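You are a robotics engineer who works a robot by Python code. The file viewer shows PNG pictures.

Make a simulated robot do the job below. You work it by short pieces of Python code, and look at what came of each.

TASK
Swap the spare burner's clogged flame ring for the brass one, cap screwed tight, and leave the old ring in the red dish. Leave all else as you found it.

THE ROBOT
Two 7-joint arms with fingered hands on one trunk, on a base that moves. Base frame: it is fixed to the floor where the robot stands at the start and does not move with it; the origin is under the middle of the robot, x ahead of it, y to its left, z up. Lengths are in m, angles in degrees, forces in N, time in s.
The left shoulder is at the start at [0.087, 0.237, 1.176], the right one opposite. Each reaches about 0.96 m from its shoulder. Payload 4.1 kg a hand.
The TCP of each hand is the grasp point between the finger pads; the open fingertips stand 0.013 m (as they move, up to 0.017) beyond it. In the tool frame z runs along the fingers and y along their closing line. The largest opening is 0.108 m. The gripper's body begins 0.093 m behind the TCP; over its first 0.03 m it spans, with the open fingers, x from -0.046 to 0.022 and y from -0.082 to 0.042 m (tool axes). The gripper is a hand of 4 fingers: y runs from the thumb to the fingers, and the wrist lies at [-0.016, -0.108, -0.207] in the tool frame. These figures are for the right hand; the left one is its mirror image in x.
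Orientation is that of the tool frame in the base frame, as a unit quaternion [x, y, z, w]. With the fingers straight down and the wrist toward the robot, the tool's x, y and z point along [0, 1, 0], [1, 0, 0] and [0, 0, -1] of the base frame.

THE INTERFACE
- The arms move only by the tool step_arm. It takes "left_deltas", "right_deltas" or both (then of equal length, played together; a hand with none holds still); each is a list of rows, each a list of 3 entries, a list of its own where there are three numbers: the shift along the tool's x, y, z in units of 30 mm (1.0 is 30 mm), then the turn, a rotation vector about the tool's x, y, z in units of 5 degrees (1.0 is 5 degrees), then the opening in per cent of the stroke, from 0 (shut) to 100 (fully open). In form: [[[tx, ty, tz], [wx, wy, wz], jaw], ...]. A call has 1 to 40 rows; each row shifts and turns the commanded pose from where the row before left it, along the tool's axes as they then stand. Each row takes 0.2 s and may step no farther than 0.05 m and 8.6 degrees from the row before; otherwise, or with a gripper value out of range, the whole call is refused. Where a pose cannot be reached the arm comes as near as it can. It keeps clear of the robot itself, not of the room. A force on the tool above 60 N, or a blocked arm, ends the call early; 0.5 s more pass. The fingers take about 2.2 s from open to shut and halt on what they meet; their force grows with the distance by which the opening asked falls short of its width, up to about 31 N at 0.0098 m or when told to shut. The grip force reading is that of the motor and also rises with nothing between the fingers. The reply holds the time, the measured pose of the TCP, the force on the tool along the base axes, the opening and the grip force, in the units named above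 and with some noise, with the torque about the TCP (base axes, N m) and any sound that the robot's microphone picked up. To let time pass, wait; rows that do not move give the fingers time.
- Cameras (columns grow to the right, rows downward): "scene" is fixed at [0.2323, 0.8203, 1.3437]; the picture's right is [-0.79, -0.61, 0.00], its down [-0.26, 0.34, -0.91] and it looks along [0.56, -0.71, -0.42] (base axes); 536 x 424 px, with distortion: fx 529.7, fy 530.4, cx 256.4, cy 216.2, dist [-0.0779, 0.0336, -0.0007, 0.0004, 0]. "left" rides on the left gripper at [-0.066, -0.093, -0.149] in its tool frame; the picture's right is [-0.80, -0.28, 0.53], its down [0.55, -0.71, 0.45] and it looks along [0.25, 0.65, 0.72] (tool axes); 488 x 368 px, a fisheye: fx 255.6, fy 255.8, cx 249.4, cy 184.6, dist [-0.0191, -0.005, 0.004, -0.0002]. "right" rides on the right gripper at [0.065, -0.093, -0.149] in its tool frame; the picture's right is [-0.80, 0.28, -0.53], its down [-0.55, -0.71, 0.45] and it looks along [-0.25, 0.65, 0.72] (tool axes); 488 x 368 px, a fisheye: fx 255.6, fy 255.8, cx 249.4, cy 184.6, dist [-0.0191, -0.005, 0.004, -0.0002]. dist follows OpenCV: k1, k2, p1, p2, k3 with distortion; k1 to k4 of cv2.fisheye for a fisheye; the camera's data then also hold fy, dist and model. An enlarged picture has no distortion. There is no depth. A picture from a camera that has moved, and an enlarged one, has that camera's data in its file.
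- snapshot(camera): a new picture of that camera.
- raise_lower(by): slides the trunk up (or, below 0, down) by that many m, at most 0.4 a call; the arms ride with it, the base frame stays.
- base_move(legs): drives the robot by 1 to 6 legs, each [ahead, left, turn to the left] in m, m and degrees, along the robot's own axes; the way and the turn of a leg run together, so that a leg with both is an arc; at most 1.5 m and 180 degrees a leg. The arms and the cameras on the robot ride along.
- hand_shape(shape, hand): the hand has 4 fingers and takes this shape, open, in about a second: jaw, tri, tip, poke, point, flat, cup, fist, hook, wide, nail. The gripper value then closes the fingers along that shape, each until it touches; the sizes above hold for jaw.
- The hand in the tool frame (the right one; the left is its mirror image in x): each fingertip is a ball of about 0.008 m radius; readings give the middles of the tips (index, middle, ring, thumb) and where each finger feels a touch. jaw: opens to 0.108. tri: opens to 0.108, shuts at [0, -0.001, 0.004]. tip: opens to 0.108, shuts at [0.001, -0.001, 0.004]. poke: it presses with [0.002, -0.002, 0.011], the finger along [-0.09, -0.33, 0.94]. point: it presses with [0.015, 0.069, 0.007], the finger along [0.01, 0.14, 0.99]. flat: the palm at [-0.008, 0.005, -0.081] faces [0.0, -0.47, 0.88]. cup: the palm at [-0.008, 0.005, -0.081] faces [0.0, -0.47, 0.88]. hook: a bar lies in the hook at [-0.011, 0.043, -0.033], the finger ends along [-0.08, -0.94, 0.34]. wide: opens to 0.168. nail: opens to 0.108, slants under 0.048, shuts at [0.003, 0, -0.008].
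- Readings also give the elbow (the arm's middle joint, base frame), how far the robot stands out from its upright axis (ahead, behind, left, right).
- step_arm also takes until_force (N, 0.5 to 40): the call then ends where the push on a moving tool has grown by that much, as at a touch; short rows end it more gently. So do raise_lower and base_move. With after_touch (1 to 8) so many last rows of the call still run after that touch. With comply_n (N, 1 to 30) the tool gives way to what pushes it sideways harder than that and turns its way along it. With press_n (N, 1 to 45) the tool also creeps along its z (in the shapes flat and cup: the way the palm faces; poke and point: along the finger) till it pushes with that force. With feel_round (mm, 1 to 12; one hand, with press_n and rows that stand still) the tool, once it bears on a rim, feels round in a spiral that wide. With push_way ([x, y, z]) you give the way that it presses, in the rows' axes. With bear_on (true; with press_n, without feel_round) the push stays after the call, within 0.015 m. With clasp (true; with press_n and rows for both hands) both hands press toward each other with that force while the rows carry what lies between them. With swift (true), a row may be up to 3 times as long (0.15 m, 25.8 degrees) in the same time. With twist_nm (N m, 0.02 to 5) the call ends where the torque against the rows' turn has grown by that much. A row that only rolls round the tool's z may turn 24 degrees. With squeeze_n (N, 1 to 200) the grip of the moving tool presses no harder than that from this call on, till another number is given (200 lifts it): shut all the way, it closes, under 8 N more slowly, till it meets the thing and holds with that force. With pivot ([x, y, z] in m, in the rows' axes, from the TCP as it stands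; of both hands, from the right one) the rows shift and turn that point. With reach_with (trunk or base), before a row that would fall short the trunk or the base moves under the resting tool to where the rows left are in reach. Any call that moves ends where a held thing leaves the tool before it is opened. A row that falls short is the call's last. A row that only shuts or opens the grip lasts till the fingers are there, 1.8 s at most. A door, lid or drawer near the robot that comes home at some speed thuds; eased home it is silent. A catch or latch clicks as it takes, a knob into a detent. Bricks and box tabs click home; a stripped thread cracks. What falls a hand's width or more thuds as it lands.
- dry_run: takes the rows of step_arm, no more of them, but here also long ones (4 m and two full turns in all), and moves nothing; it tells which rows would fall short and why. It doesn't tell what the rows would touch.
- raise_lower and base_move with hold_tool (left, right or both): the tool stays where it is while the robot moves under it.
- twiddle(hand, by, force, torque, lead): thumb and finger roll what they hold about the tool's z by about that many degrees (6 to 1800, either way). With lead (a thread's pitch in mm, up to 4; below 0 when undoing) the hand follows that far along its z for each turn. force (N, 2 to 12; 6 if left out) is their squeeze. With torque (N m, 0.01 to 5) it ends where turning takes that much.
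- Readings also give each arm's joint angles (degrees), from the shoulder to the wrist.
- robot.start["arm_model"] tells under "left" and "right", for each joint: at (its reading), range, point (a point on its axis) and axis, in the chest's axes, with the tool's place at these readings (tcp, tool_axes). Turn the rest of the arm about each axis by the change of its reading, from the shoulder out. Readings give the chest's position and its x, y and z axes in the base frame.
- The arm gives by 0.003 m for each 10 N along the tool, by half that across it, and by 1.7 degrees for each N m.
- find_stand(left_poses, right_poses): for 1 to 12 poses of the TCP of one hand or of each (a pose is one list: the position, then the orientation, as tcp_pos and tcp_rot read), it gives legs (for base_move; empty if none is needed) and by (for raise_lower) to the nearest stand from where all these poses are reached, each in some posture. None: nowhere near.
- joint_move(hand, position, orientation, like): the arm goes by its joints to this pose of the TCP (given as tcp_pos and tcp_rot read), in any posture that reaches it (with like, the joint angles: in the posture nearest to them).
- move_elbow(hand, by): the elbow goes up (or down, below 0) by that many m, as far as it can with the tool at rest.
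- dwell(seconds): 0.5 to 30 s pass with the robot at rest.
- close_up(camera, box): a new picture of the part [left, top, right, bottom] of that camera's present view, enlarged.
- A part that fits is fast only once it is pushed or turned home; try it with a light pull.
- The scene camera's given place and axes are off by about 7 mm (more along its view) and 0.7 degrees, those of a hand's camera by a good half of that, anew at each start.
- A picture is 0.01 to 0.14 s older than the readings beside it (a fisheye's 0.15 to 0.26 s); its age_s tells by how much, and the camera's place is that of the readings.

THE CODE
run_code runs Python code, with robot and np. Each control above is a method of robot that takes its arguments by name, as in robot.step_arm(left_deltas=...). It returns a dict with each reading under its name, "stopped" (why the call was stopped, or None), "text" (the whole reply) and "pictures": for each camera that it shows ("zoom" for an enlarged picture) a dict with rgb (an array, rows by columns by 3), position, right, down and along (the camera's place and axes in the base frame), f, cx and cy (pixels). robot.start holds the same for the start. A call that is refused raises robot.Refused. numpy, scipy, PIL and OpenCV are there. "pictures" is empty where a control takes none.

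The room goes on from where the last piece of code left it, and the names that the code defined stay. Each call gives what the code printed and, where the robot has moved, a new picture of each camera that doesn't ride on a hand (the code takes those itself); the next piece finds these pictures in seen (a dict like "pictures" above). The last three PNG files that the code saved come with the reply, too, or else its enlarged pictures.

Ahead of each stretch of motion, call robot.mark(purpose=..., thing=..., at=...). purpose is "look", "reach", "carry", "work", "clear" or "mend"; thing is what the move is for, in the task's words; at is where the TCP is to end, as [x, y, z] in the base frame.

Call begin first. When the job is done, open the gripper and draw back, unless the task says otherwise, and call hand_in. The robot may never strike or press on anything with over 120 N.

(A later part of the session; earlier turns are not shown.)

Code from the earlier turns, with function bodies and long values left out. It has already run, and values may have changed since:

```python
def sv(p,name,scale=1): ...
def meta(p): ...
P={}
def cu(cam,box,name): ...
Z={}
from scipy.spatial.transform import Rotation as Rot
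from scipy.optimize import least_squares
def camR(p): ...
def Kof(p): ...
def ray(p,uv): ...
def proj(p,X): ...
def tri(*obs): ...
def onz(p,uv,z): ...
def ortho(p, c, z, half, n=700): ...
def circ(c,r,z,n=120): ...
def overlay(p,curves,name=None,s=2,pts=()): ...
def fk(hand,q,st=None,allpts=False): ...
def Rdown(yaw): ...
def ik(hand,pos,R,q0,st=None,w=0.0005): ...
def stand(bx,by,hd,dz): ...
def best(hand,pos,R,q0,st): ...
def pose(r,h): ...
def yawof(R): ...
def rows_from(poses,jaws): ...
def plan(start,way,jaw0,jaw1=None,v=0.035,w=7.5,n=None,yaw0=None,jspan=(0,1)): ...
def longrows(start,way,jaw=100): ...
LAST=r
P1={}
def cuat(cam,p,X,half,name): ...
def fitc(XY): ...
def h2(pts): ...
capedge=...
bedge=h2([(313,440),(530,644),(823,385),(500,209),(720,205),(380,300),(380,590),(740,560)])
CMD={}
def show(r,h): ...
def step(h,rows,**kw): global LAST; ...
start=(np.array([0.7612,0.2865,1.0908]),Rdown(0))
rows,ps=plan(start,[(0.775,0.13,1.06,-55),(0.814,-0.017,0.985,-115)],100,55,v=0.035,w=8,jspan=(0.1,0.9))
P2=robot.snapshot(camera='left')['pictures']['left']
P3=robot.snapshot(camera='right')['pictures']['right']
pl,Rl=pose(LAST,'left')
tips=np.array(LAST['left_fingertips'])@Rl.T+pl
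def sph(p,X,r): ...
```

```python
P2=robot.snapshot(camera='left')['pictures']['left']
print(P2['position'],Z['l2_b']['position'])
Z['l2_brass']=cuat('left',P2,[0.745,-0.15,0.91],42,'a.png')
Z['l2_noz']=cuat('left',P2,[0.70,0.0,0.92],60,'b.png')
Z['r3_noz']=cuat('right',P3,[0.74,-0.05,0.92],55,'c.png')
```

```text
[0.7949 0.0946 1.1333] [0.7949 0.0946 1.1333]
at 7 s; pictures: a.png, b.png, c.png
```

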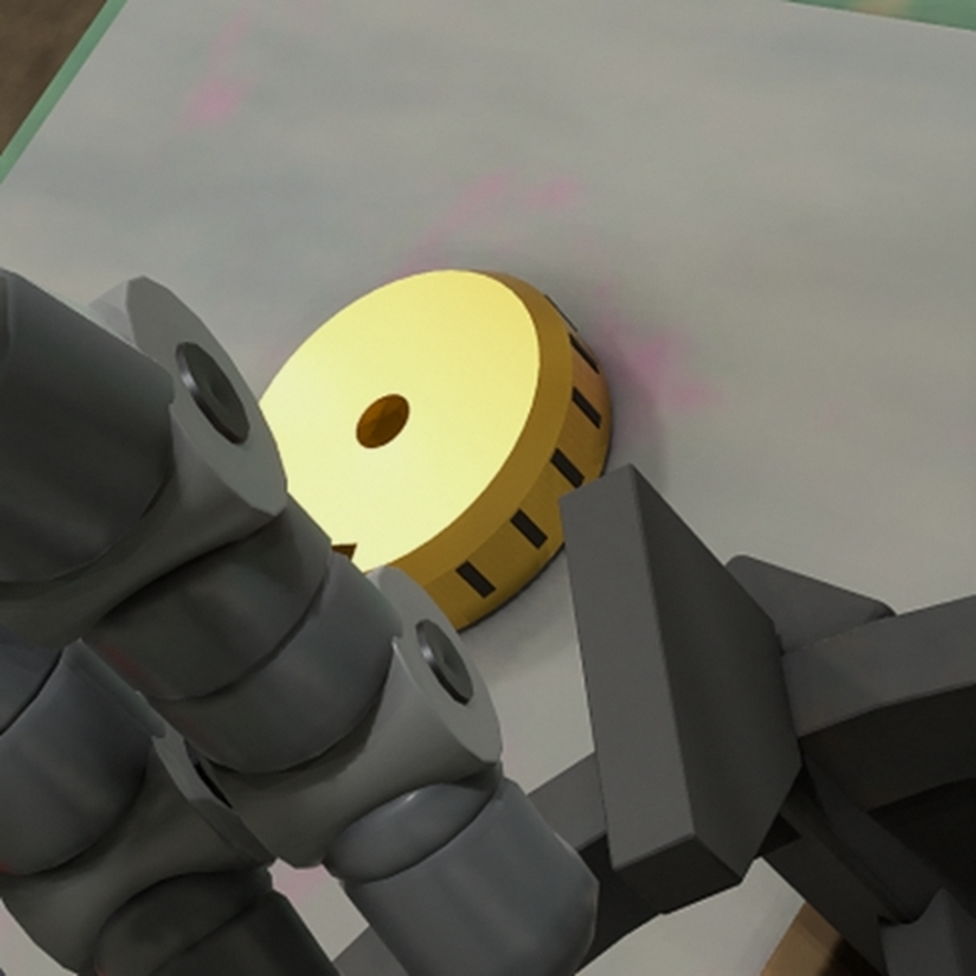

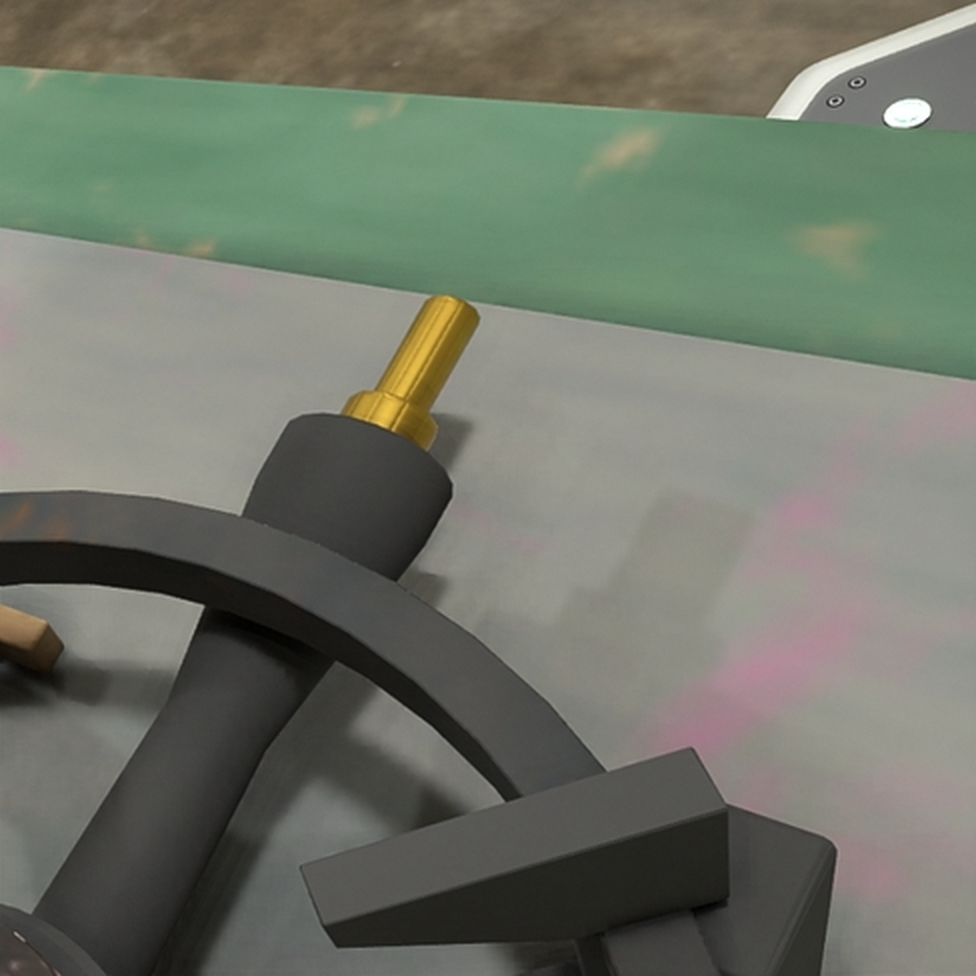

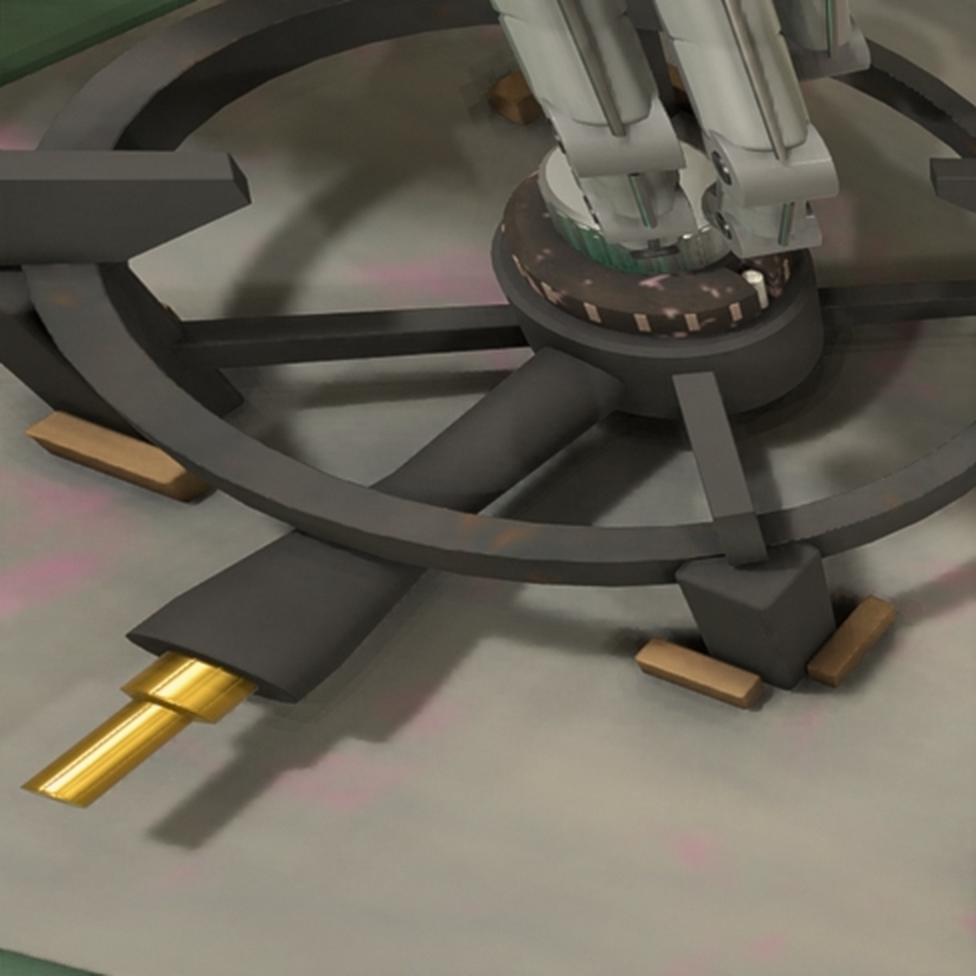

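```python
OBS=[] # (pose id, cam, pic, feature, uv, sigma_px)
def ob(pid,pic,f,uv,s=1.5): OBS.append((pid,pic,f,np.array(uv,float),s))
ob('R0',Z['r_r'],'brass',(275,223));ob('R1',Z['r1_r'],'brass',h2((578.5,409)));ob('L0',Z['l_ring'],'brass',(355,388),1);ob('L2',Z['l2_brass'],'brass',h2((383,421)))
ob('L0',Z['l_b'],'pnl',(183,326));ob('L1',Z['l1_b'],'pnl',h2((609,846)));ob('L2',Z['l2_noz'],'pnl',h2((311,897)));ob('R3',Z['r3_noz'],'pnl',h2((233,166)));ob('S0',Z['s_b2'],'pnl',h2((670,421)),2)
ob('R1',Z['r1_b'],'pnr',h2((691,844)));ob('R3',Z['r3_noz'],'pnr',h2((693,374)));ob('R0',Z['r_b2'],'pnr',h2((711,733)));ob('L2',Z['l2_brass'],'pnr',h2((652,851)));ob('L0',Z['l_b'],'pnr',(378,168),3)
ob('L2',Z['l2_noz'],'noz',h2((455,308)),2);ob('R3',Z['r3_noz'],'noz',h2((55,797)),2);ob('R0',Z['r_all'],'noz',(173,415),1.5);ob('L0',Z['l_all'],'noz',(290,440),1.5)
ob('R0',Z['r_b2'],'pin',h2((731,575)),2);ob('R1',Z['r1_b'],'pin',h2((813,639)),2);ob('R3',Z['r3_b'],'pin',h2((756,692)),2)
ob('R0',Z['r_all'],'mfl',(287,126),2);ob('R1',P1['right'],'mfl',h2((133,124)),1);ob('L0',P['left'],'mfl',h2((582,196)),2)
ob('R0',P['right'],'mnr',h2((425,526)),1);ob('R1',P1['right'],'mnr',h2((364,673)),1);ob('L2',P2,'mnr',h2((452,208)),1)
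ob('L0',P['left'],'mnl',h2((850,444)),1);ob('L1',P1['left'],'mnl',h2((948,612)),1);ob('S0',P['scene'],'mnl',(331,282),1.5)
ob('S0',Z['s_b2'],'cap',(256,128),1.5);ob('L0',Z['l_b'],'cap',(185,236),1.5)
for pid,k in [('R1','r1_b'),('L1','l1_b'),('R0','r_b2'),('L2','l2_b')]:
    cc=fitc(onz(Z[k],capedge[k],0.948))[0]; ob(pid,Z[k],'cap',proj(Z[k],[cc[0],cc[1],0.948])[0],1.0)
def adj(p,m,e=None):
    q=dict(p); R=camR(p); d=m if e is None else m+e
    q['position']=p['position']+R@d[:3]; R2=R@Rot.from_rotvec(d[3:]).as_matrix()
    q['right'],q['down'],q['along']=R2.T; return q
MOUNT={}
def bundle(priors=(),verbose=True):
    pids=sorted({o[0] for o in OBS}); fs=sorted({o[2] for o in OBS}); cams='LRS'
    X0=[]
    for f in fs: X0.append(tri(*[(o[1],o[3]) for o in OBS if o[2]==f])[0])
    x0=np.r_[np.zeros(18+6*len(pids)),np.ravel(X0)]
    def un(x): return dict(zip(cams,x[:18].reshape(3,6))),dict(zip(pids,x[18:18+6*len(pids)].reshape(-1,6))),dict(zip(fs,x[18+6*len(pids):].reshape(-1,3)))
    def res(x):
        M,E,X=un(x); r=[]
        for pid,pic,f,uv,s in OBS: r+=list((proj(adj(pic,M[pid[0]],E[pid]),X[f])[0]-uv)/s)
        for c in cams: r+=list(M[c]/(np.r_[[0.0025]*3,[0.0045]*3]*(2 if c=='S' else 1)))
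        for p_ in pids: r+=list(E[p_]/np.r_[[0.0006]*3,[0.002]*3])
        for f,i,v,s in priors: r.append((X[f][i]-v)/s)
        return np.array(r)
    s=least_squares(res,x0,x_scale=0.001); M,E,X=un(s.x)
    cov=np.linalg.inv(s.jac.T@s.jac); sd=un(np.sqrt(np.diag(cov)))
    if verbose:
        print('cost',2*s.cost,len(s.fun)-len(x0))
        for c in cams: print(c,M[c][:3]*1000,np.degrees(M[c][3:]))
        for p_ in pids: print(p_,(E[p_][:3]*1000).round(1),np.degrees(E[p_][3:]).round(2))
        for f in fs: print(f,X[f],sd[2][f])
        for o,rr in zip(OBS,s.fun[:2*len(OBS)].reshape(-1,2)):
            if np.abs(rr).max()>2: print('res',o[0],o[2],rr)
    MOUNT.update(M); return M,E,X
M,E,X=bundle()
```

```text
cost 19.73744294607226 45
L [-3.3019 -0.1192  4.5492] [ 0.0734 -0.1525  0.14  ]
R [ 0.1155 -0.7393 -1.3282] [ 0.0637 -0.0196 -0.0311]
S [ 0.1945 -0.1641 -0.827 ] [-0.019  -0.3086 -0.3818]
L0 [-0.2  0.1 -0.1] [0.04 0.01 0.05]
L1 [-0.  -0.1  0.2] [ 0.01 -0.02 -0.  ]
L2 [-0.  -0.   0.2] [-0.03 -0.02 -0.02]
R0 [ 0.3 -0.2  0.1] [0.04 0.1  0.04]
R1 [-0.2  0.1  0. ] [-0.01 -0.03 -0.04]
R3 [-0.1  0.  -0.2] [-0.02 -0.07 -0.01]
S0 [ 0. -0. -0.] [-0.   -0.02 -0.02]
brass [ 0.7358 -0.2226  0.8731] [0.0012 0.0017 0.0028]
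cap [ 0.8168 -0.0125  0.9491] [0.0011 0.001  0.0024]
mfl [1.0204 0.1757 0.8581] [0.0056 0.0043 0.0058]
mnl [0.6093 0.1272 0.8544] [0.0014 0.0016 0.0039]
mnr [ 0.6645 -0.3723  0.8608] [0.0019 0.003  0.004 ]
noz [ 0.6508 -0.0323  0.8931] [0.001  0.0011 0.0026]
pin [ 0.8199 -0.0379  0.9282] [0.0017 0.0016 0.0032]
pnl [0.7654 0.028  0.9536] [0.0009 0.0008 0.0023]
pnr [ 0.7759 -0.0644  0.9536] [0.001  0.0012 0.0023]
at 7 s; pictures: none, as the robot has not moved
```

```python
def corr(p,c): return adj(p,MOUNT[c])
tgt=(0.8172,-0.012,0.9465,-115)
rows,ps=plan(CMD['left'],[(0.8172,-0.012,0.968,-115),tgt],55,55,v=0.008,n=7)
robot.mark(purpose='reach',thing='cap of the spare burner',at=list(tgt[:3]))
r=step('left',rows,until_force=5); CMD['left']=ps[-1]
P4=robot.snapshot(camera='left')['pictures']['left']
pl,Rl=pose(LAST,'left'); tips=np.array(LAST['left_fingertips'])@Rl.T+pl
Z['l4']=cuat('left',P4,pl,65,None); q=corr(Z['l4'],'L')
overlay(q,[sph(q,tips[i],0.008) for i in (0,1,3)]+[circ(X['cap'],0.0168,X['cap'][2])],'a.png')
P5=robot.snapshot(camera='right')['pictures']['right']
Z['r5']=cuat('right',P5,[0.817,-0.0125,0.945],28,None); q=corr(Z['r5'],'R')
overlay(q,[sph(q,tips[i],0.008) for i in (0,1,3)]+[circ(X['cap'],0.0168,X['cap'][2])],'b.png')
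```

```text
t=9.0 left pos=[ 0.8163 -0.0124  0.946 ] yaw=-115.0 tilt=[-0.42  0.21] F=[-0.5, 0.0, -0.4] T=[-0.04, -0.03, 0.01] w=0.0592 gf=0.2 stop=None
    left_fingertips: [[-0.0084, 0.0366, 0.004], [0.0103, 0.0385, 0.0036], [0.0279, -0.0069, -0.0592], [0.0039, -0.0384, 0.0031]]
    left_joint angles: [69.2, 23.0, -40.1, 74.9, 95.3, -92.5, -55.3]
    left joints allow a turn about the tool's z of: [50.0, -220.0]
at 9 s; pictures: scene, a.png, b.png
```

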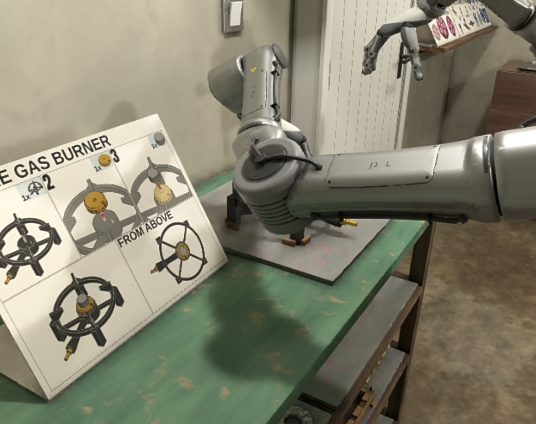

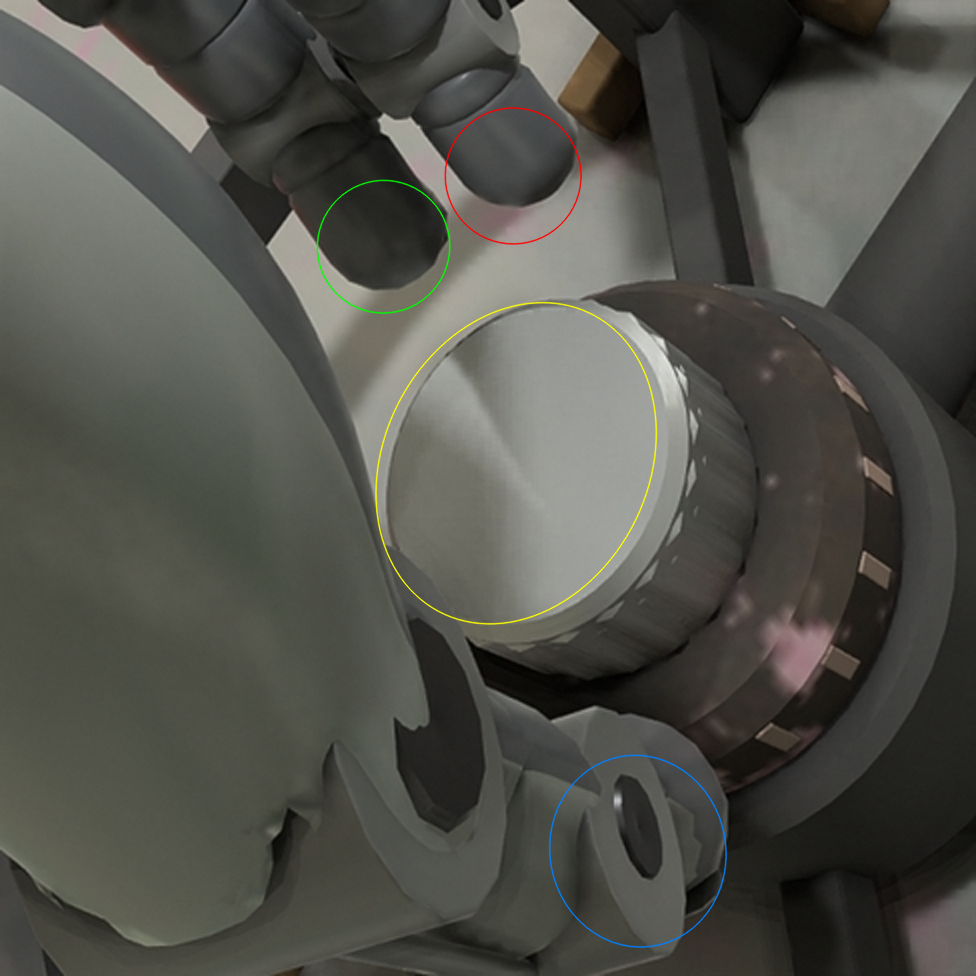

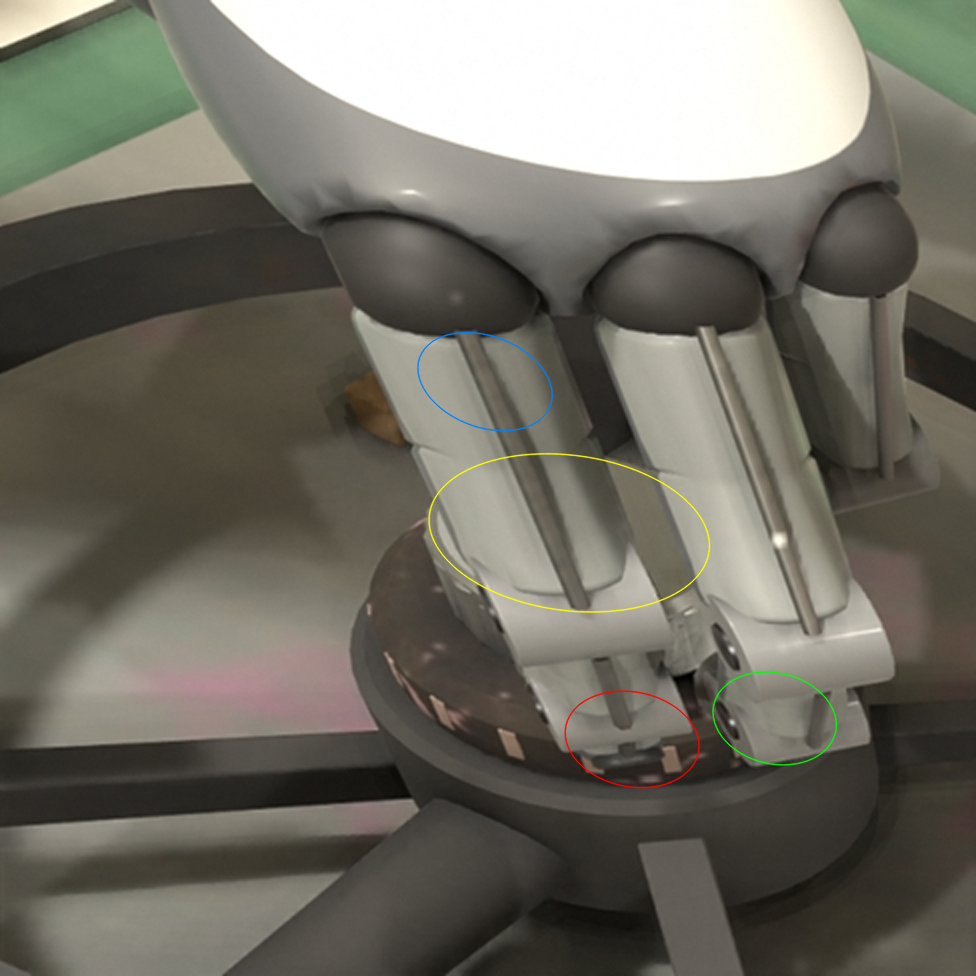

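```python
Z0=[0,0,0]
robot.mark(purpose='reach',thing='cap of the spare burner',at=[0.8172,-0.012,0.9465])
r=step('left',[[Z0,Z0,0],[Z0,Z0,0],[Z0,Z0,0]])
print(r['text'])
P4=robot.snapshot(camera='left')['pictures']['left']
pl,Rl=pose(LAST,'left'); tips=np.array(LAST['left_fingertips'])@Rl.T+pl
print(fitc(np.array(LAST['left_fingertips'])[[0,1,3]]),fitc(tips[[0,1,3]]))
Z['l5']=cuat('left',P4,pl,65,None); q=corr(Z['l5'],'L')
overlay(q,[sph(q,tips[i],0.008) for i in (0,1,3)]+[circ(X['cap'],0.0168,X['cap'][2])],'a.png')
```

```text
t=11.1 left pos=[ 0.8155 -0.0113  0.9464] yaw=-114.8 tilt=[-0.29  0.3 ] F=[1.1, 0.1, 1.8] T=[0.1, -0.05, 0.03] w=0.0261 gf=26.6 stop=None
    left_mean force: [0.24, -0.3, 0.53]
    left_fingertips: [[-0.0101, 0.0188, 0.0037], [0.0099, 0.0216, 0.0036], [0.0262, -0.0072, -0.0653], [0.0013, -0.023, 0.0027]]
    left_touch: [[-0.0079, 0.0152, 0.0045], [0.0068, 0.0177, 0.005], -, [0.0009, -0.0176, 0.0047]]
    left_joint angles: [69.2, 23.0, -40.1, 74.9, 95.3, -92.5, -55.2]
    left joints allow a turn about the tool's z of: [50.0, -220.0]
t: 11.1
left_tcp_pos: [0.8155, -0.0113, 0.9464]
left_tcp_rot: [0.977, -0.215, -0.003, -0.002]
left_ft_force: [1.1, 0.1, 1.8]
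left_mean force: [0.24, -0.3, 0.53]
left_ft_torque: [0.1, -0.05, 0.03]
left_grip_width: 0.0261
left_grip_force: 26.6
left_shape: tri
left_fingertips: [[-0.0101, 0.0188, 0.0037], [0.0099, 0.0216, 0.0036], [0.0262, -0.0072, -0.0653], [0.0013, -0.023, 0.0027]]
left_touch: [[-0.0079, 0.0152, 0.0045], [0.0068, 0.0177, 0.005], -, [0.0009, -0.0176, 0.0047]]
left_joint angles: [69.2, 23.0, -40.1, 74.9, 95.3, -92.5, -55.2]
left_elbow: [0.6115, 0.2848, 1.0834]
right_tcp_pos: [0.7354, -0.3047, 1.1355]
right_tcp_rot: [0.708, 0.707, 0.001, -0.002]
right_ft_force: [-0.4, -1.0, 0.2]
right_mean force: [0.16, -0.04, 0.04]
right_ft_torque: [0.0, 0.02, 0.02]
right_grip_width: 0.1077
right_grip_force: 0.1
right_shape: jaw
right_fingertips: [[0.0094, 0.062, 0.0036], [-0.0107, 0.0617, 0.0042], [-0.0279, 0.0624, 0.0001], [-0.0071, -0.061, 0.0022]]
right_joint angles: [63.1, 75.6, -27.4, 107.2, -105.2, 92.1, -139.1]
right_elbow: [0.4438, -0.5599, 1.2062]
left joints allow a turn about the tool's z of: [50.0, -220.0]
trunk travel left (down, up): [-0.675, 0.265]
robot x, y, heading: [0.1515, -0.0011, 0.0]
stands out: [0.783, 0.289, 0.368, 0.643]
chest position: [0.1572, -0.0012, 1.1687]
chest axes: [[1.0, 0.0, -0.0046], [0.0, 1.0, 0.0015], [0.0046, -0.0015, 1.0]]
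(array([ 0.0027, -0.0002]), np.float64(0.02289563719134844), np.float64(2.0030861316495456e-18)) (array([ 0.818 , -0.0123]), np.float64(0.022894211801620427), np.float64(9.624010709897818e-16))
at 11 s; pictures: scene, a.png
```

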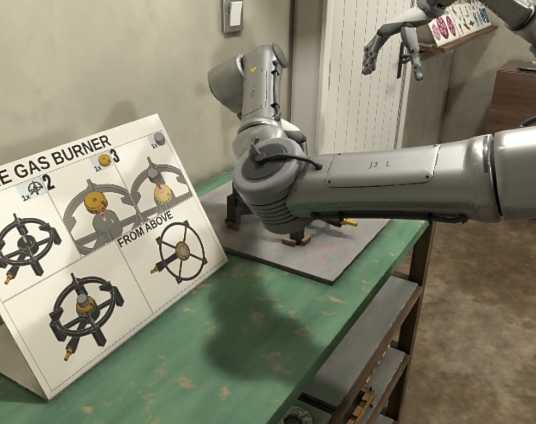

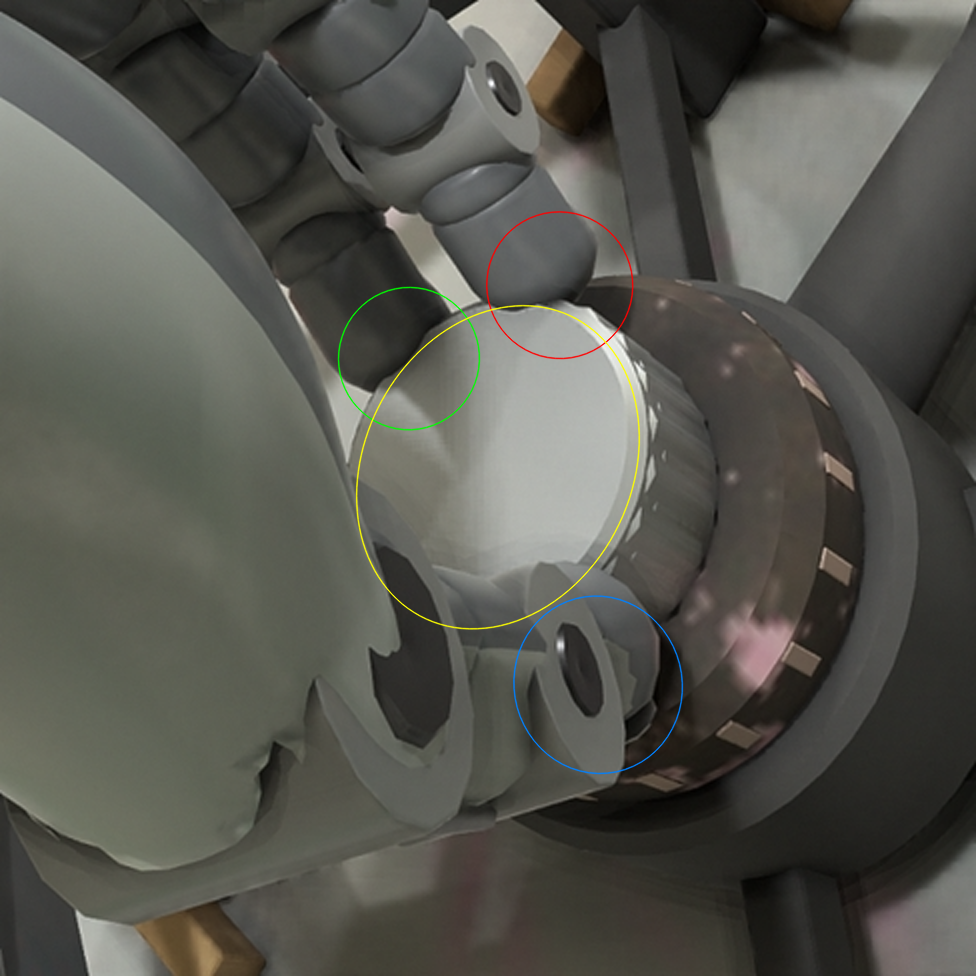

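```python
def turn_rows(start,piv,deg,dz,jaw,w=10,ramp=3,shift=(0,0)):
    """turn about the vertical through the tool point piv, deg CCW from above, rising by dz"""
    p0,R0=start; c=p0+R0@np.array(piv)
    n=int(np.ceil(abs(deg)/w+ramp-1)); k=np.arange(n); sp=np.minimum(1,np.minimum(k+1,n-k)/ramp); fr=np.r_[0,np.cumsum(sp)]/sp.sum()
    ps=[]
    for a in fr:
        Rz=Rot.from_euler('z',deg*a,degrees=True).as_matrix()
        ps.append((c+Rz@(p0-c)+np.array([shift[0],shift[1],dz])*a,Rz@R0))
    return rows_from(ps,[jaw]*n),ps
def still(j,n=2): return [[Z0,Z0,j]]*n
rows,ps=turn_rows(CMD['left'],(0.0017,0,0),75,0.0004,0,w=8)
robot.mark(purpose='work',thing='cap of the spare burner',at=[0.817,-0.012,0.947])
r=step('left',rows+still(0),twist_nm=1.5); CMD['left']=ps[-1]
def lookL(name='a.png',half=65):
    P4=robot.snapshot(camera='left')['pictures']['left']
    pl,Rl=pose(LAST,'left')
    z=cuat('left',P4,pl,half,name); return P4,z
def lookR(X,half,name='b.png'):
    P5=robot.snapshot(camera='right')['pictures']['right']
    z=cuat('right',P5,X,half,name); return P5,z
_,Z['l6']=lookL()
_,Z['r6']=lookR([0.817,-0.0125,0.93],40)
```

```text
t=14.4 left pos=[ 0.8163 -0.0156  0.9526] yaw=-40.4 tilt=[-0.06 -0.15] F=[2.5, -3.1, 10.8] T=[0.03, 0.09, -0.03] w=0.02 gf=30.6 stop=None
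    left_mean force: [2.55, -3.06, 10.51]
    left_fingertips: [[-0.0096, 0.0142, 0.0027], [0.0095, 0.0206, 0.0043], [0.0271, -0.0051, -0.0707], [0.0002, -0.0137, 0.0007]]
    left_touch: [[-0.0078, 0.0148, 0.0095], [0.0052, 0.0167, 0.011], -, [0.0062, -0.0164, 0.0088]]
    left_joint angles: [57.6, 26.6, -44.4, 105.3, 46.8, -83.2, 30.9]
    left joints allow a turn about the tool's z of: [130.0, -60.0]
at 14 s; pictures: scene, a.png, b.png
```

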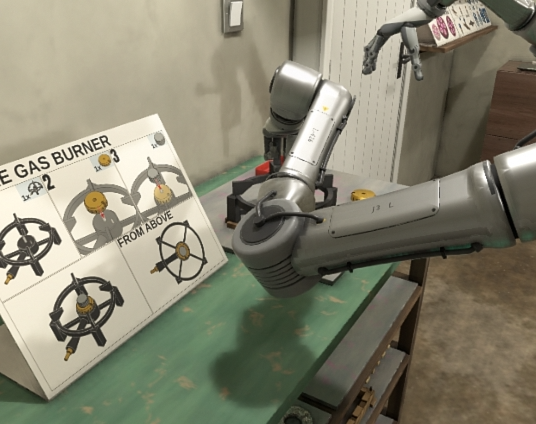

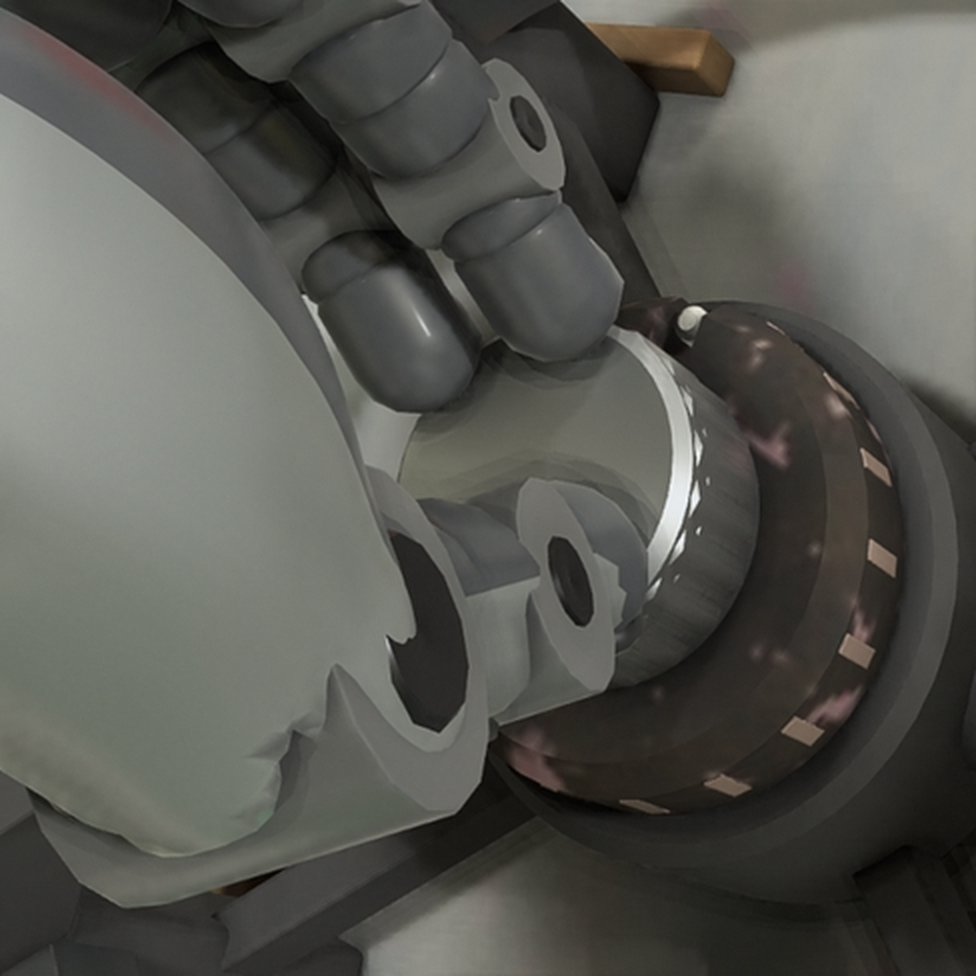

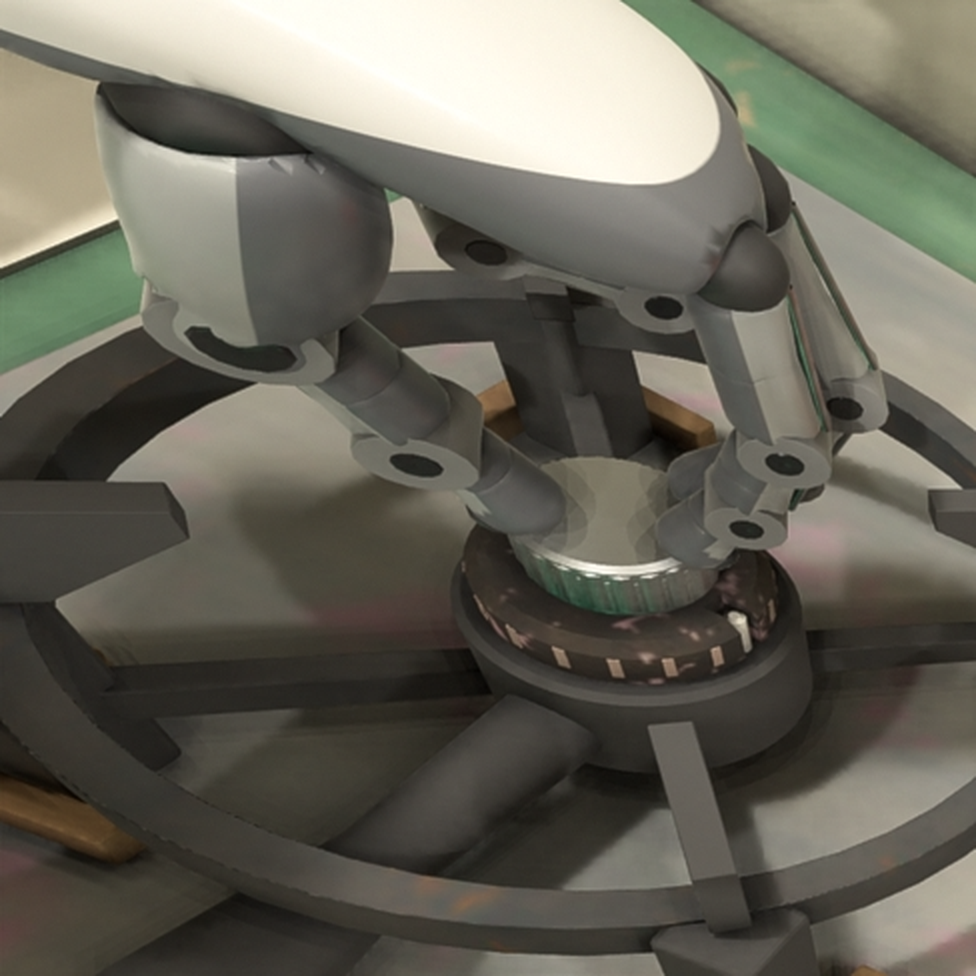

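```python
M,E,X=bundle(priors=[('cap',2,0.9440,0.001)])
pl,Rl=pose(LAST,'left')
def ontool(p,uv,x,pl,Rl):
    d=ray(p,uv); n=Rl[:,0]; t=(x-(p['position']-pl)@n)/(d@n); return Rl.T@(p['position']+t*d-pl)
q=corr(Z['l6'],'L')
print('L thumb distal',ontool(q,h2((570,580)),-0.008,pl,Rl),'thumb mid',ontool(q,h2((430,630)),-0.009,pl,Rl),'index distal',ontool(q,h2((527,123)),-0.018,pl,Rl))
q=corr(Z['r6'],'R')
print('R thumb distal',ontool(q,h2((416,465)),0.009,pl,Rl),'mid distal?',ontool(q,h2((744,529)),0.018,pl,Rl),ontool(q,h2((785,465)),0.035,pl,Rl))
tips=np.array(LAST['left_fingertips'])@Rl.T+pl
cz=X['cap'][2]; C=X['cap'][:2]
cur=[circ(C,0.0168,cz),circ(C,0.019,cz-0.018),circ(C,0.0285,cz-0.022),circ(C,0.0285,cz-0.034)]
overlay(q,cur+[sph(q,tips[i],0.006) for i in (0,1,3)],'a.png')
q=corr(Z['l6'],'L')
overlay(q,cur+[sph(q,tips[i],0.006) for i in (0,1,3)],'b.png')
```

```text
cost 23.51338737445136 46
L [-2.3023  1.4177  6.3805] [ 0.0247 -0.1316  0.1422]
R [-0.0608  0.8087  0.1693] [-0.0314  0.0315 -0.0811]
S [ 0.3794  0.7998 -1.0188] [-0.1577 -0.3314 -0.3895]
L0 [-0.1  0.1 -0.2] [0.03 0.04 0.07]
L1 [-0.1 -0.1  0.2] [ 0.01 -0.05 -0.01]
L2 [0.  0.  0.3] [-0.04 -0.02 -0.02]
R0 [ 0.3 -0.1  0. ] [0.02 0.07 0.03]
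R1 [-0.2  0.1  0.2] [-0.01 -0.01 -0.04]
R3 [-0.1  0.  -0.2] [-0.01 -0.06 -0.01]
S0 [ 0.  0. -0.] [-0.01 -0.02 -0.02]
brass [ 0.7361 -0.2244  0.8684] [0.0012 0.0015 0.0014]
cap [ 0.8176 -0.0133  0.9447] [0.001  0.001  0.0009]
mfl [1.0225 0.1759 0.8525] [0.0056 0.0044 0.0051]
mnl [0.6089 0.1275 0.8507] [0.0013 0.0016 0.0035]
mnr [ 0.6643 -0.3752  0.856 ] [0.0019 0.0026 0.0032]
noz [ 0.6506 -0.033   0.8888] [0.001  0.001  0.0014]
pin [ 0.8207 -0.0387  0.9238] [0.0017 0.0015 0.0022]
pnl [0.7658 0.0276 0.9495] [0.0009 0.0008 0.001 ]
pnr [ 0.7764 -0.0654  0.9494] [0.001  0.0011 0.001 ]
L thumb distal [-0.008  -0.0238 -0.0167] thumb mid [-0.009  -0.0364 -0.0456] index distal [-0.018   0.0281 -0.0093]
R thumb distal [ 0.009  -0.0297  0.0005] mid distal? [0.018  0.0257 0.0323] [0.035  0.038  0.0249]
at 14 s; pictures: a.png, b.png
```

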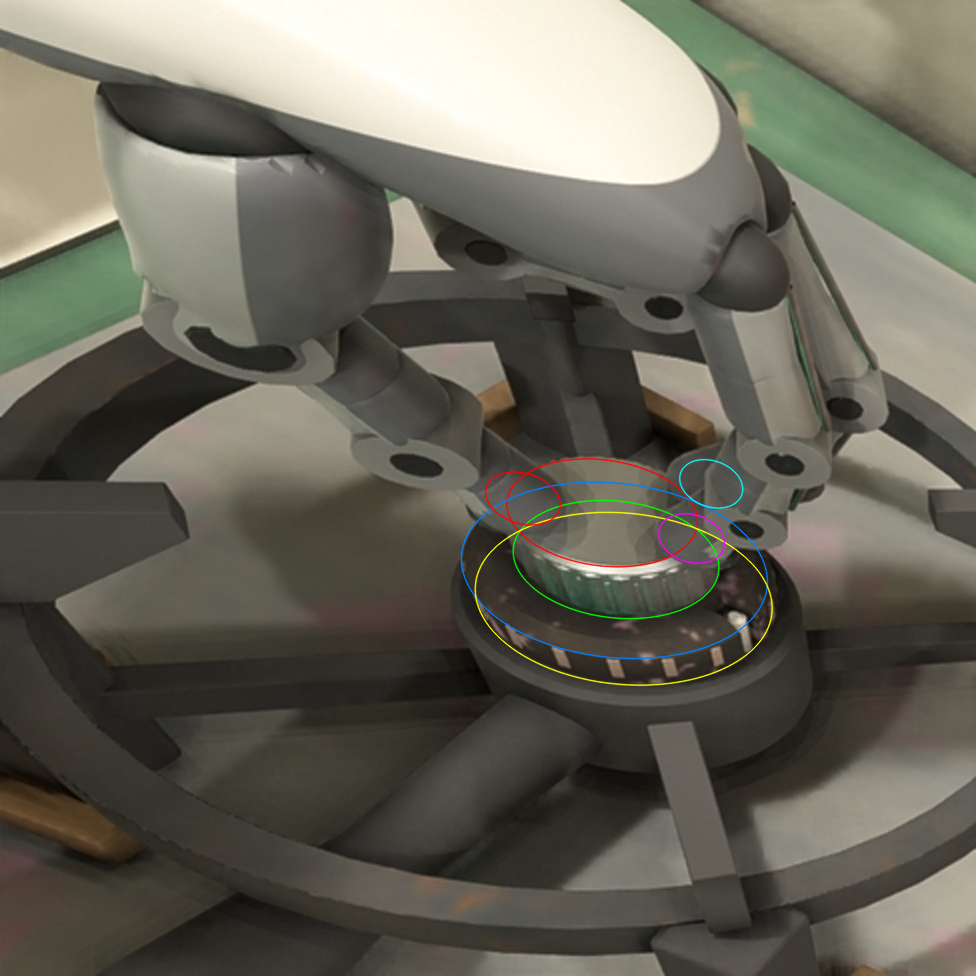

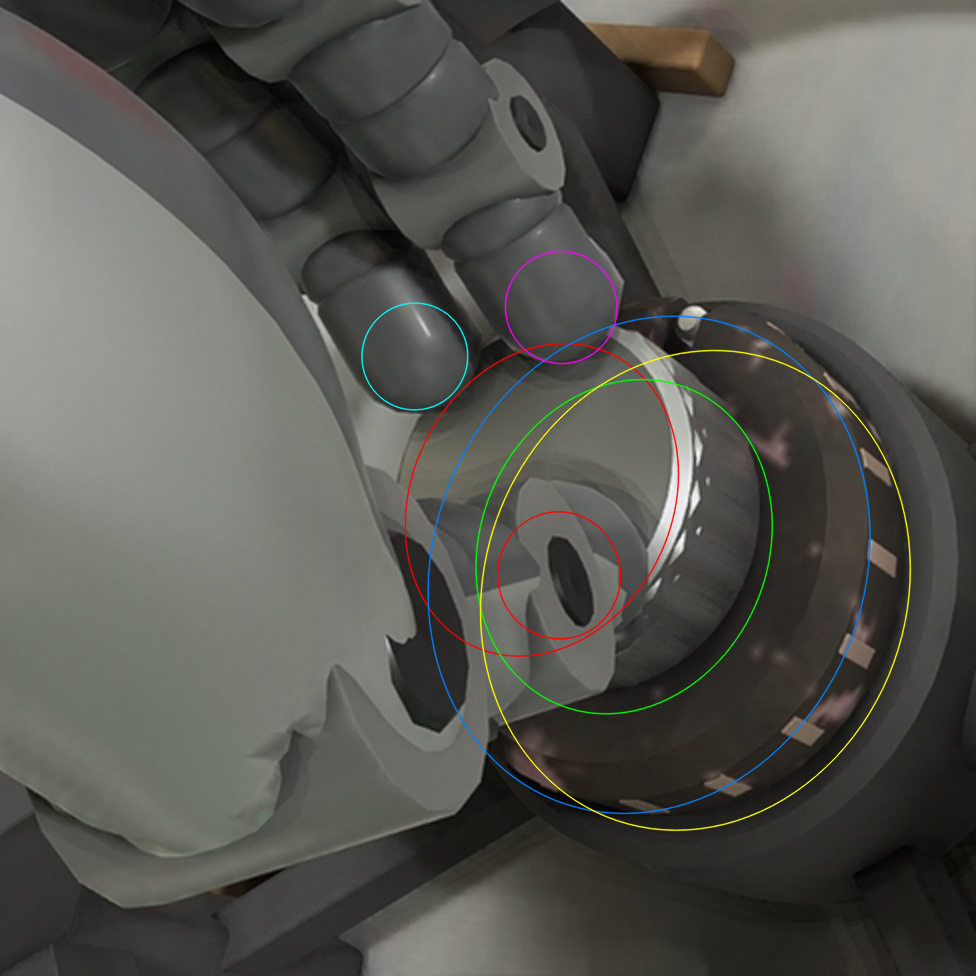

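```python
tgt=(0.8176,-0.0130,0.9395,-115)
rows,ps=plan(CMD['left'],[tgt],48,48,w=8.4)
rows=[[Z0,Z0,48]]+rows
robot.mark(purpose='mend',thing='cap of the spare burner',at=list(tgt[:3]))
r=step('left',rows+still(48,1)); CMD['left']=ps[-1]
_,z=lookL(None); q=corr(z,'L'); pl,Rl=pose(LAST,'left'); tips=np.array(LAST['left_fingertips'])@Rl.T+pl
overlay(q,cur+[sph(q,tips[i],0.006) for i in (0,1,3)],'a.png')
rows,ps=turn_rows(CMD['left'],(0,0,0),215,0.001,0,w=8)
print(robot.dry_run(left_deltas=rows)['text'])
```

```text
t=18.5 left pos=[ 0.8171 -0.0123  0.9405] yaw=-115.0 tilt=[-0.16 -0.2 ] F=[-0.4, 0.8, 0.2] T=[-0.02, 0.01, -0.02] w=0.0527 gf=0.1 stop=None
    left_fingertips: [[-0.0094, 0.0342, 0.0045], [0.0089, 0.0331, 0.0043], [0.0273, -0.0065, -0.06], [0.0032, -0.0341, 0.0031]]
    left_joint angles: [69.0, 23.3, -41.1, 74.7, 95.7, -91.3, -56.0]
    left joints allow a turn about the tool's z of: [50.0, -220.0]
every row is in reach
left fingertips at the last pose, as now bent (base frame): [[0.819, 0.022, 0.936], [0.801, 0.019, 0.936], [0.791, -0.024, 1.0], [0.819, -0.047, 0.937]]
at 19 s; pictures: scene, a.png
```

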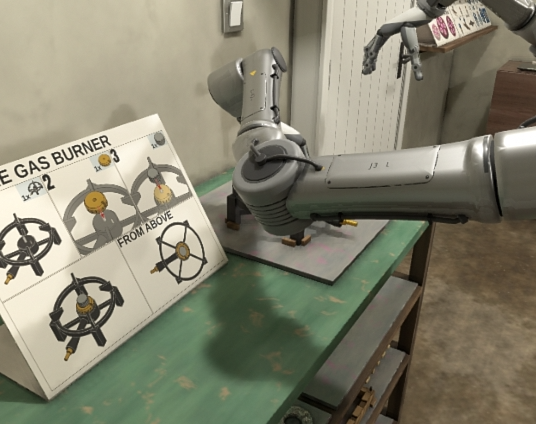

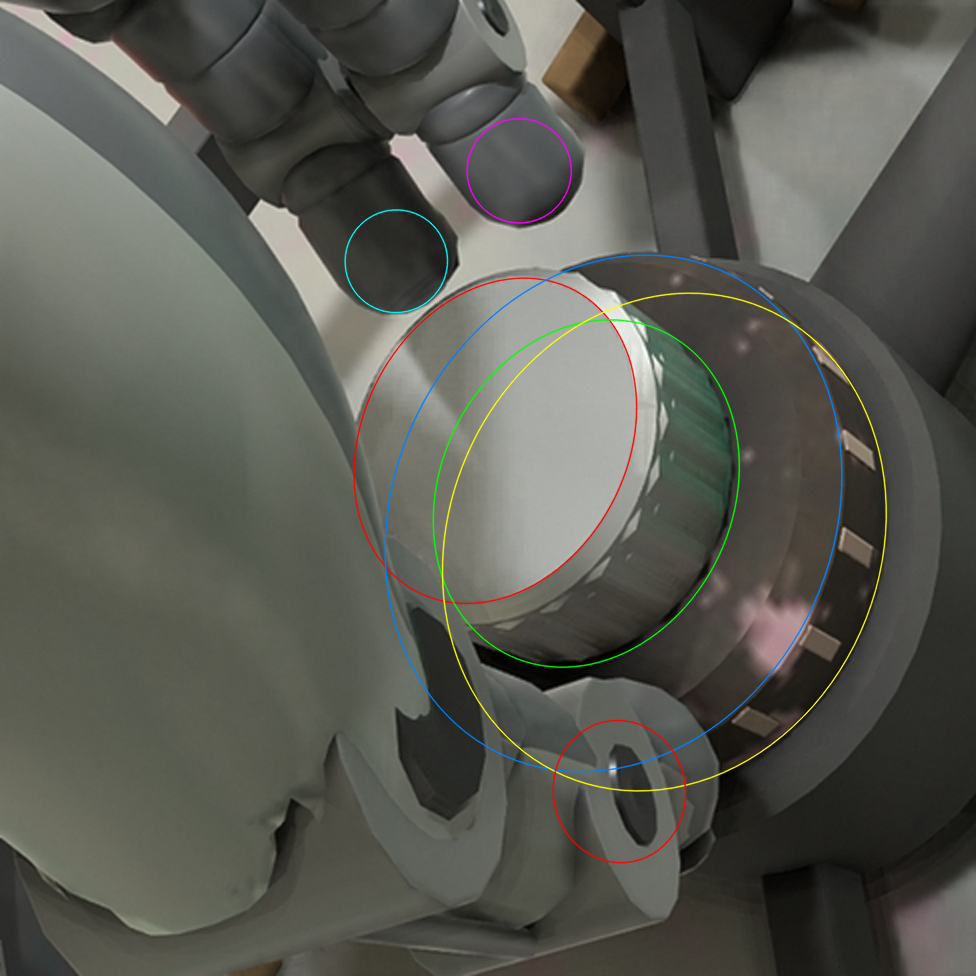

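```python
def shift(h,d):
    p,R=CMD[h]; CMD[h]=(p+np.array(d),R); return [float(x) for x in R.T@np.array(d)/0.03]
robot.mark(purpose='reach',thing='cap of the spare burner',at=[0.8176,-0.013,0.9385])
r=step('left',[[shift('left',(0,0,-0.001)),Z0,40],[Z0,Z0,0]]+still(0))
def touches(r,h):
    t=r[h+'_touch']; return np.array([x for x in t if x is not None and not isinstance(x,str) and len(x)==3],float)
print(r['left_touch']); T=touches(r,'left'); print(fitc(T),fitc(np.array(r['left_fingertips'])[[0,1,3]]))
_,z=lookL(None); q=corr(z,'L'); pl,Rl=pose(LAST,'left'); tips=np.array(LAST['left_fingertips'])@Rl.T+pl
overlay(q,cur+[sph(q,tips[i],0.006) for i in (0,1,3)],'a.png')
```

```text
t=21.0 left pos=[ 0.816  -0.0126  0.9382] yaw=-115.0 tilt=[-0.16 -0.2 ] F=[1.2, -2.1, 0.9] T=[-0.02, -0.02, 0.03] w=0.0288 gf=15.2 stop=None
    left_mean force: [0.31, -1.19, 0.77]
    left_fingertips: [[-0.0104, 0.0206, 0.0038], [0.0101, 0.022, 0.0036], [0.0278, -0.0054, -0.066], [0.0007, -0.024, 0.0034]]
    left_touch: [[-0.0076, 0.0151, 0.0038], [0.0071, 0.017, 0.0043], -, [0.0018, -0.0185, 0.0024]]
    left_joint angles: [68.9, 23.2, -41.1, 74.6, 95.6, -91.2, -56.0]
    left joints allow a turn about the tool's z of: [50.0, -220.0]
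[[-0.0076, 0.0151, 0.0038], [0.0071, 0.017, 0.0043], None, [0.0018, -0.0185, 0.0024]]
(array([ 0.0019, -0.0004]), np.float64(0.018135074620915324), np.float64(0.0)) (array([ 0.0013, -0.0002]), np.float64(0.02384252757448398), np.float64(2.8327915739802466e-18))
at 21 s; pictures: scene, a.png
```

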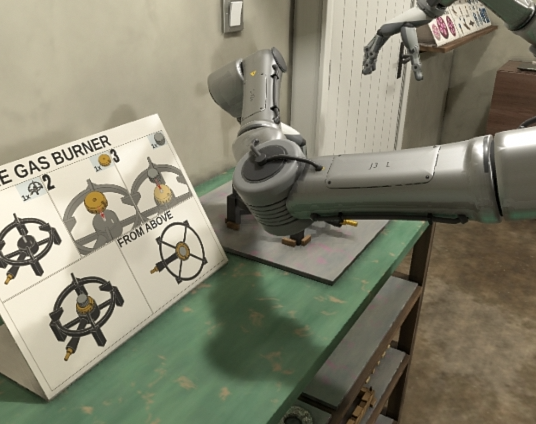

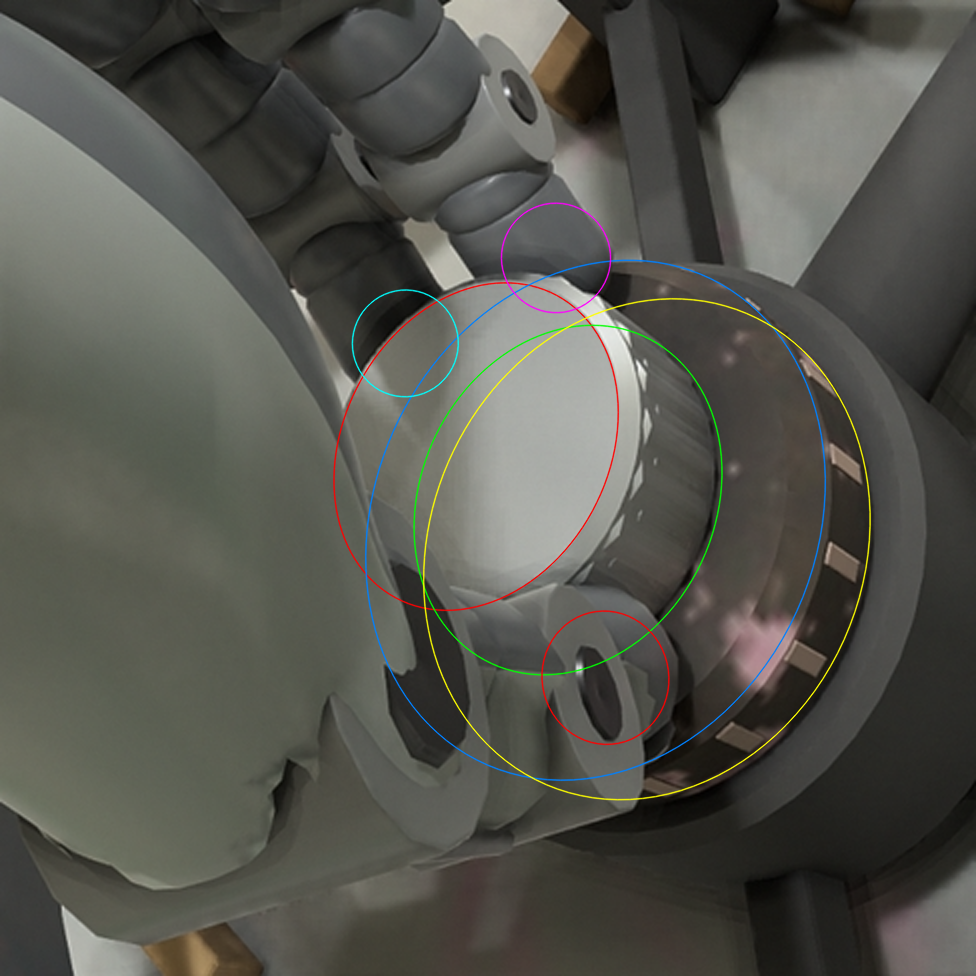

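```python
PIV=(0.0012,-0.0003,0)
rows,ps=turn_rows(CMD['left'],PIV,50,0.0002,0,w=7)
robot.mark(purpose='work',thing='cap of the spare burner',at=[0.8176,-0.013,0.939])
r=step('left',rows+still(0),twist_nm=1.5); CMD['left']=ps[-1]
_,z=lookL(None); q=corr(z,'L'); pl,Rl=pose(LAST,'left'); tips=np.array(LAST['left_fingertips'])@Rl.T+pl
overlay(q,cur[:2],'a.png')
_,Z['r7']=lookR([0.817,-0.0125,0.93],24)
```

```text
t=23.9 left pos=[ 0.816  -0.013   0.9382] yaw=-64.9 tilt=[-0.2  -0.16] F=[3.7, -1.9, 0.2] T=[-0.03, -0.06, -0.03] w=0.025 gf=30.5 stop=None
    left_mean force: [2.93, -2.12, 0.29]
    left_fingertips: [[-0.0113, 0.0196, 0.0037], [0.0102, 0.0216, 0.0043], [0.0268, -0.0036, -0.0713], [0.0005, -0.0214, 0.0034]]
    left_touch: [[-0.0086, 0.0154, 0.0037], [0.008, 0.0174, 0.0043], -, [0.0012, -0.0167, 0.0022]]
    left_joint angles: [59.2, 29.1, -43.4, 99.5, 65.4, -76.0, 2.7]
    left joints allow a turn about the tool's z of: [100.0, -170.0]
at 24 s; pictures: scene, a.png, b.png
```

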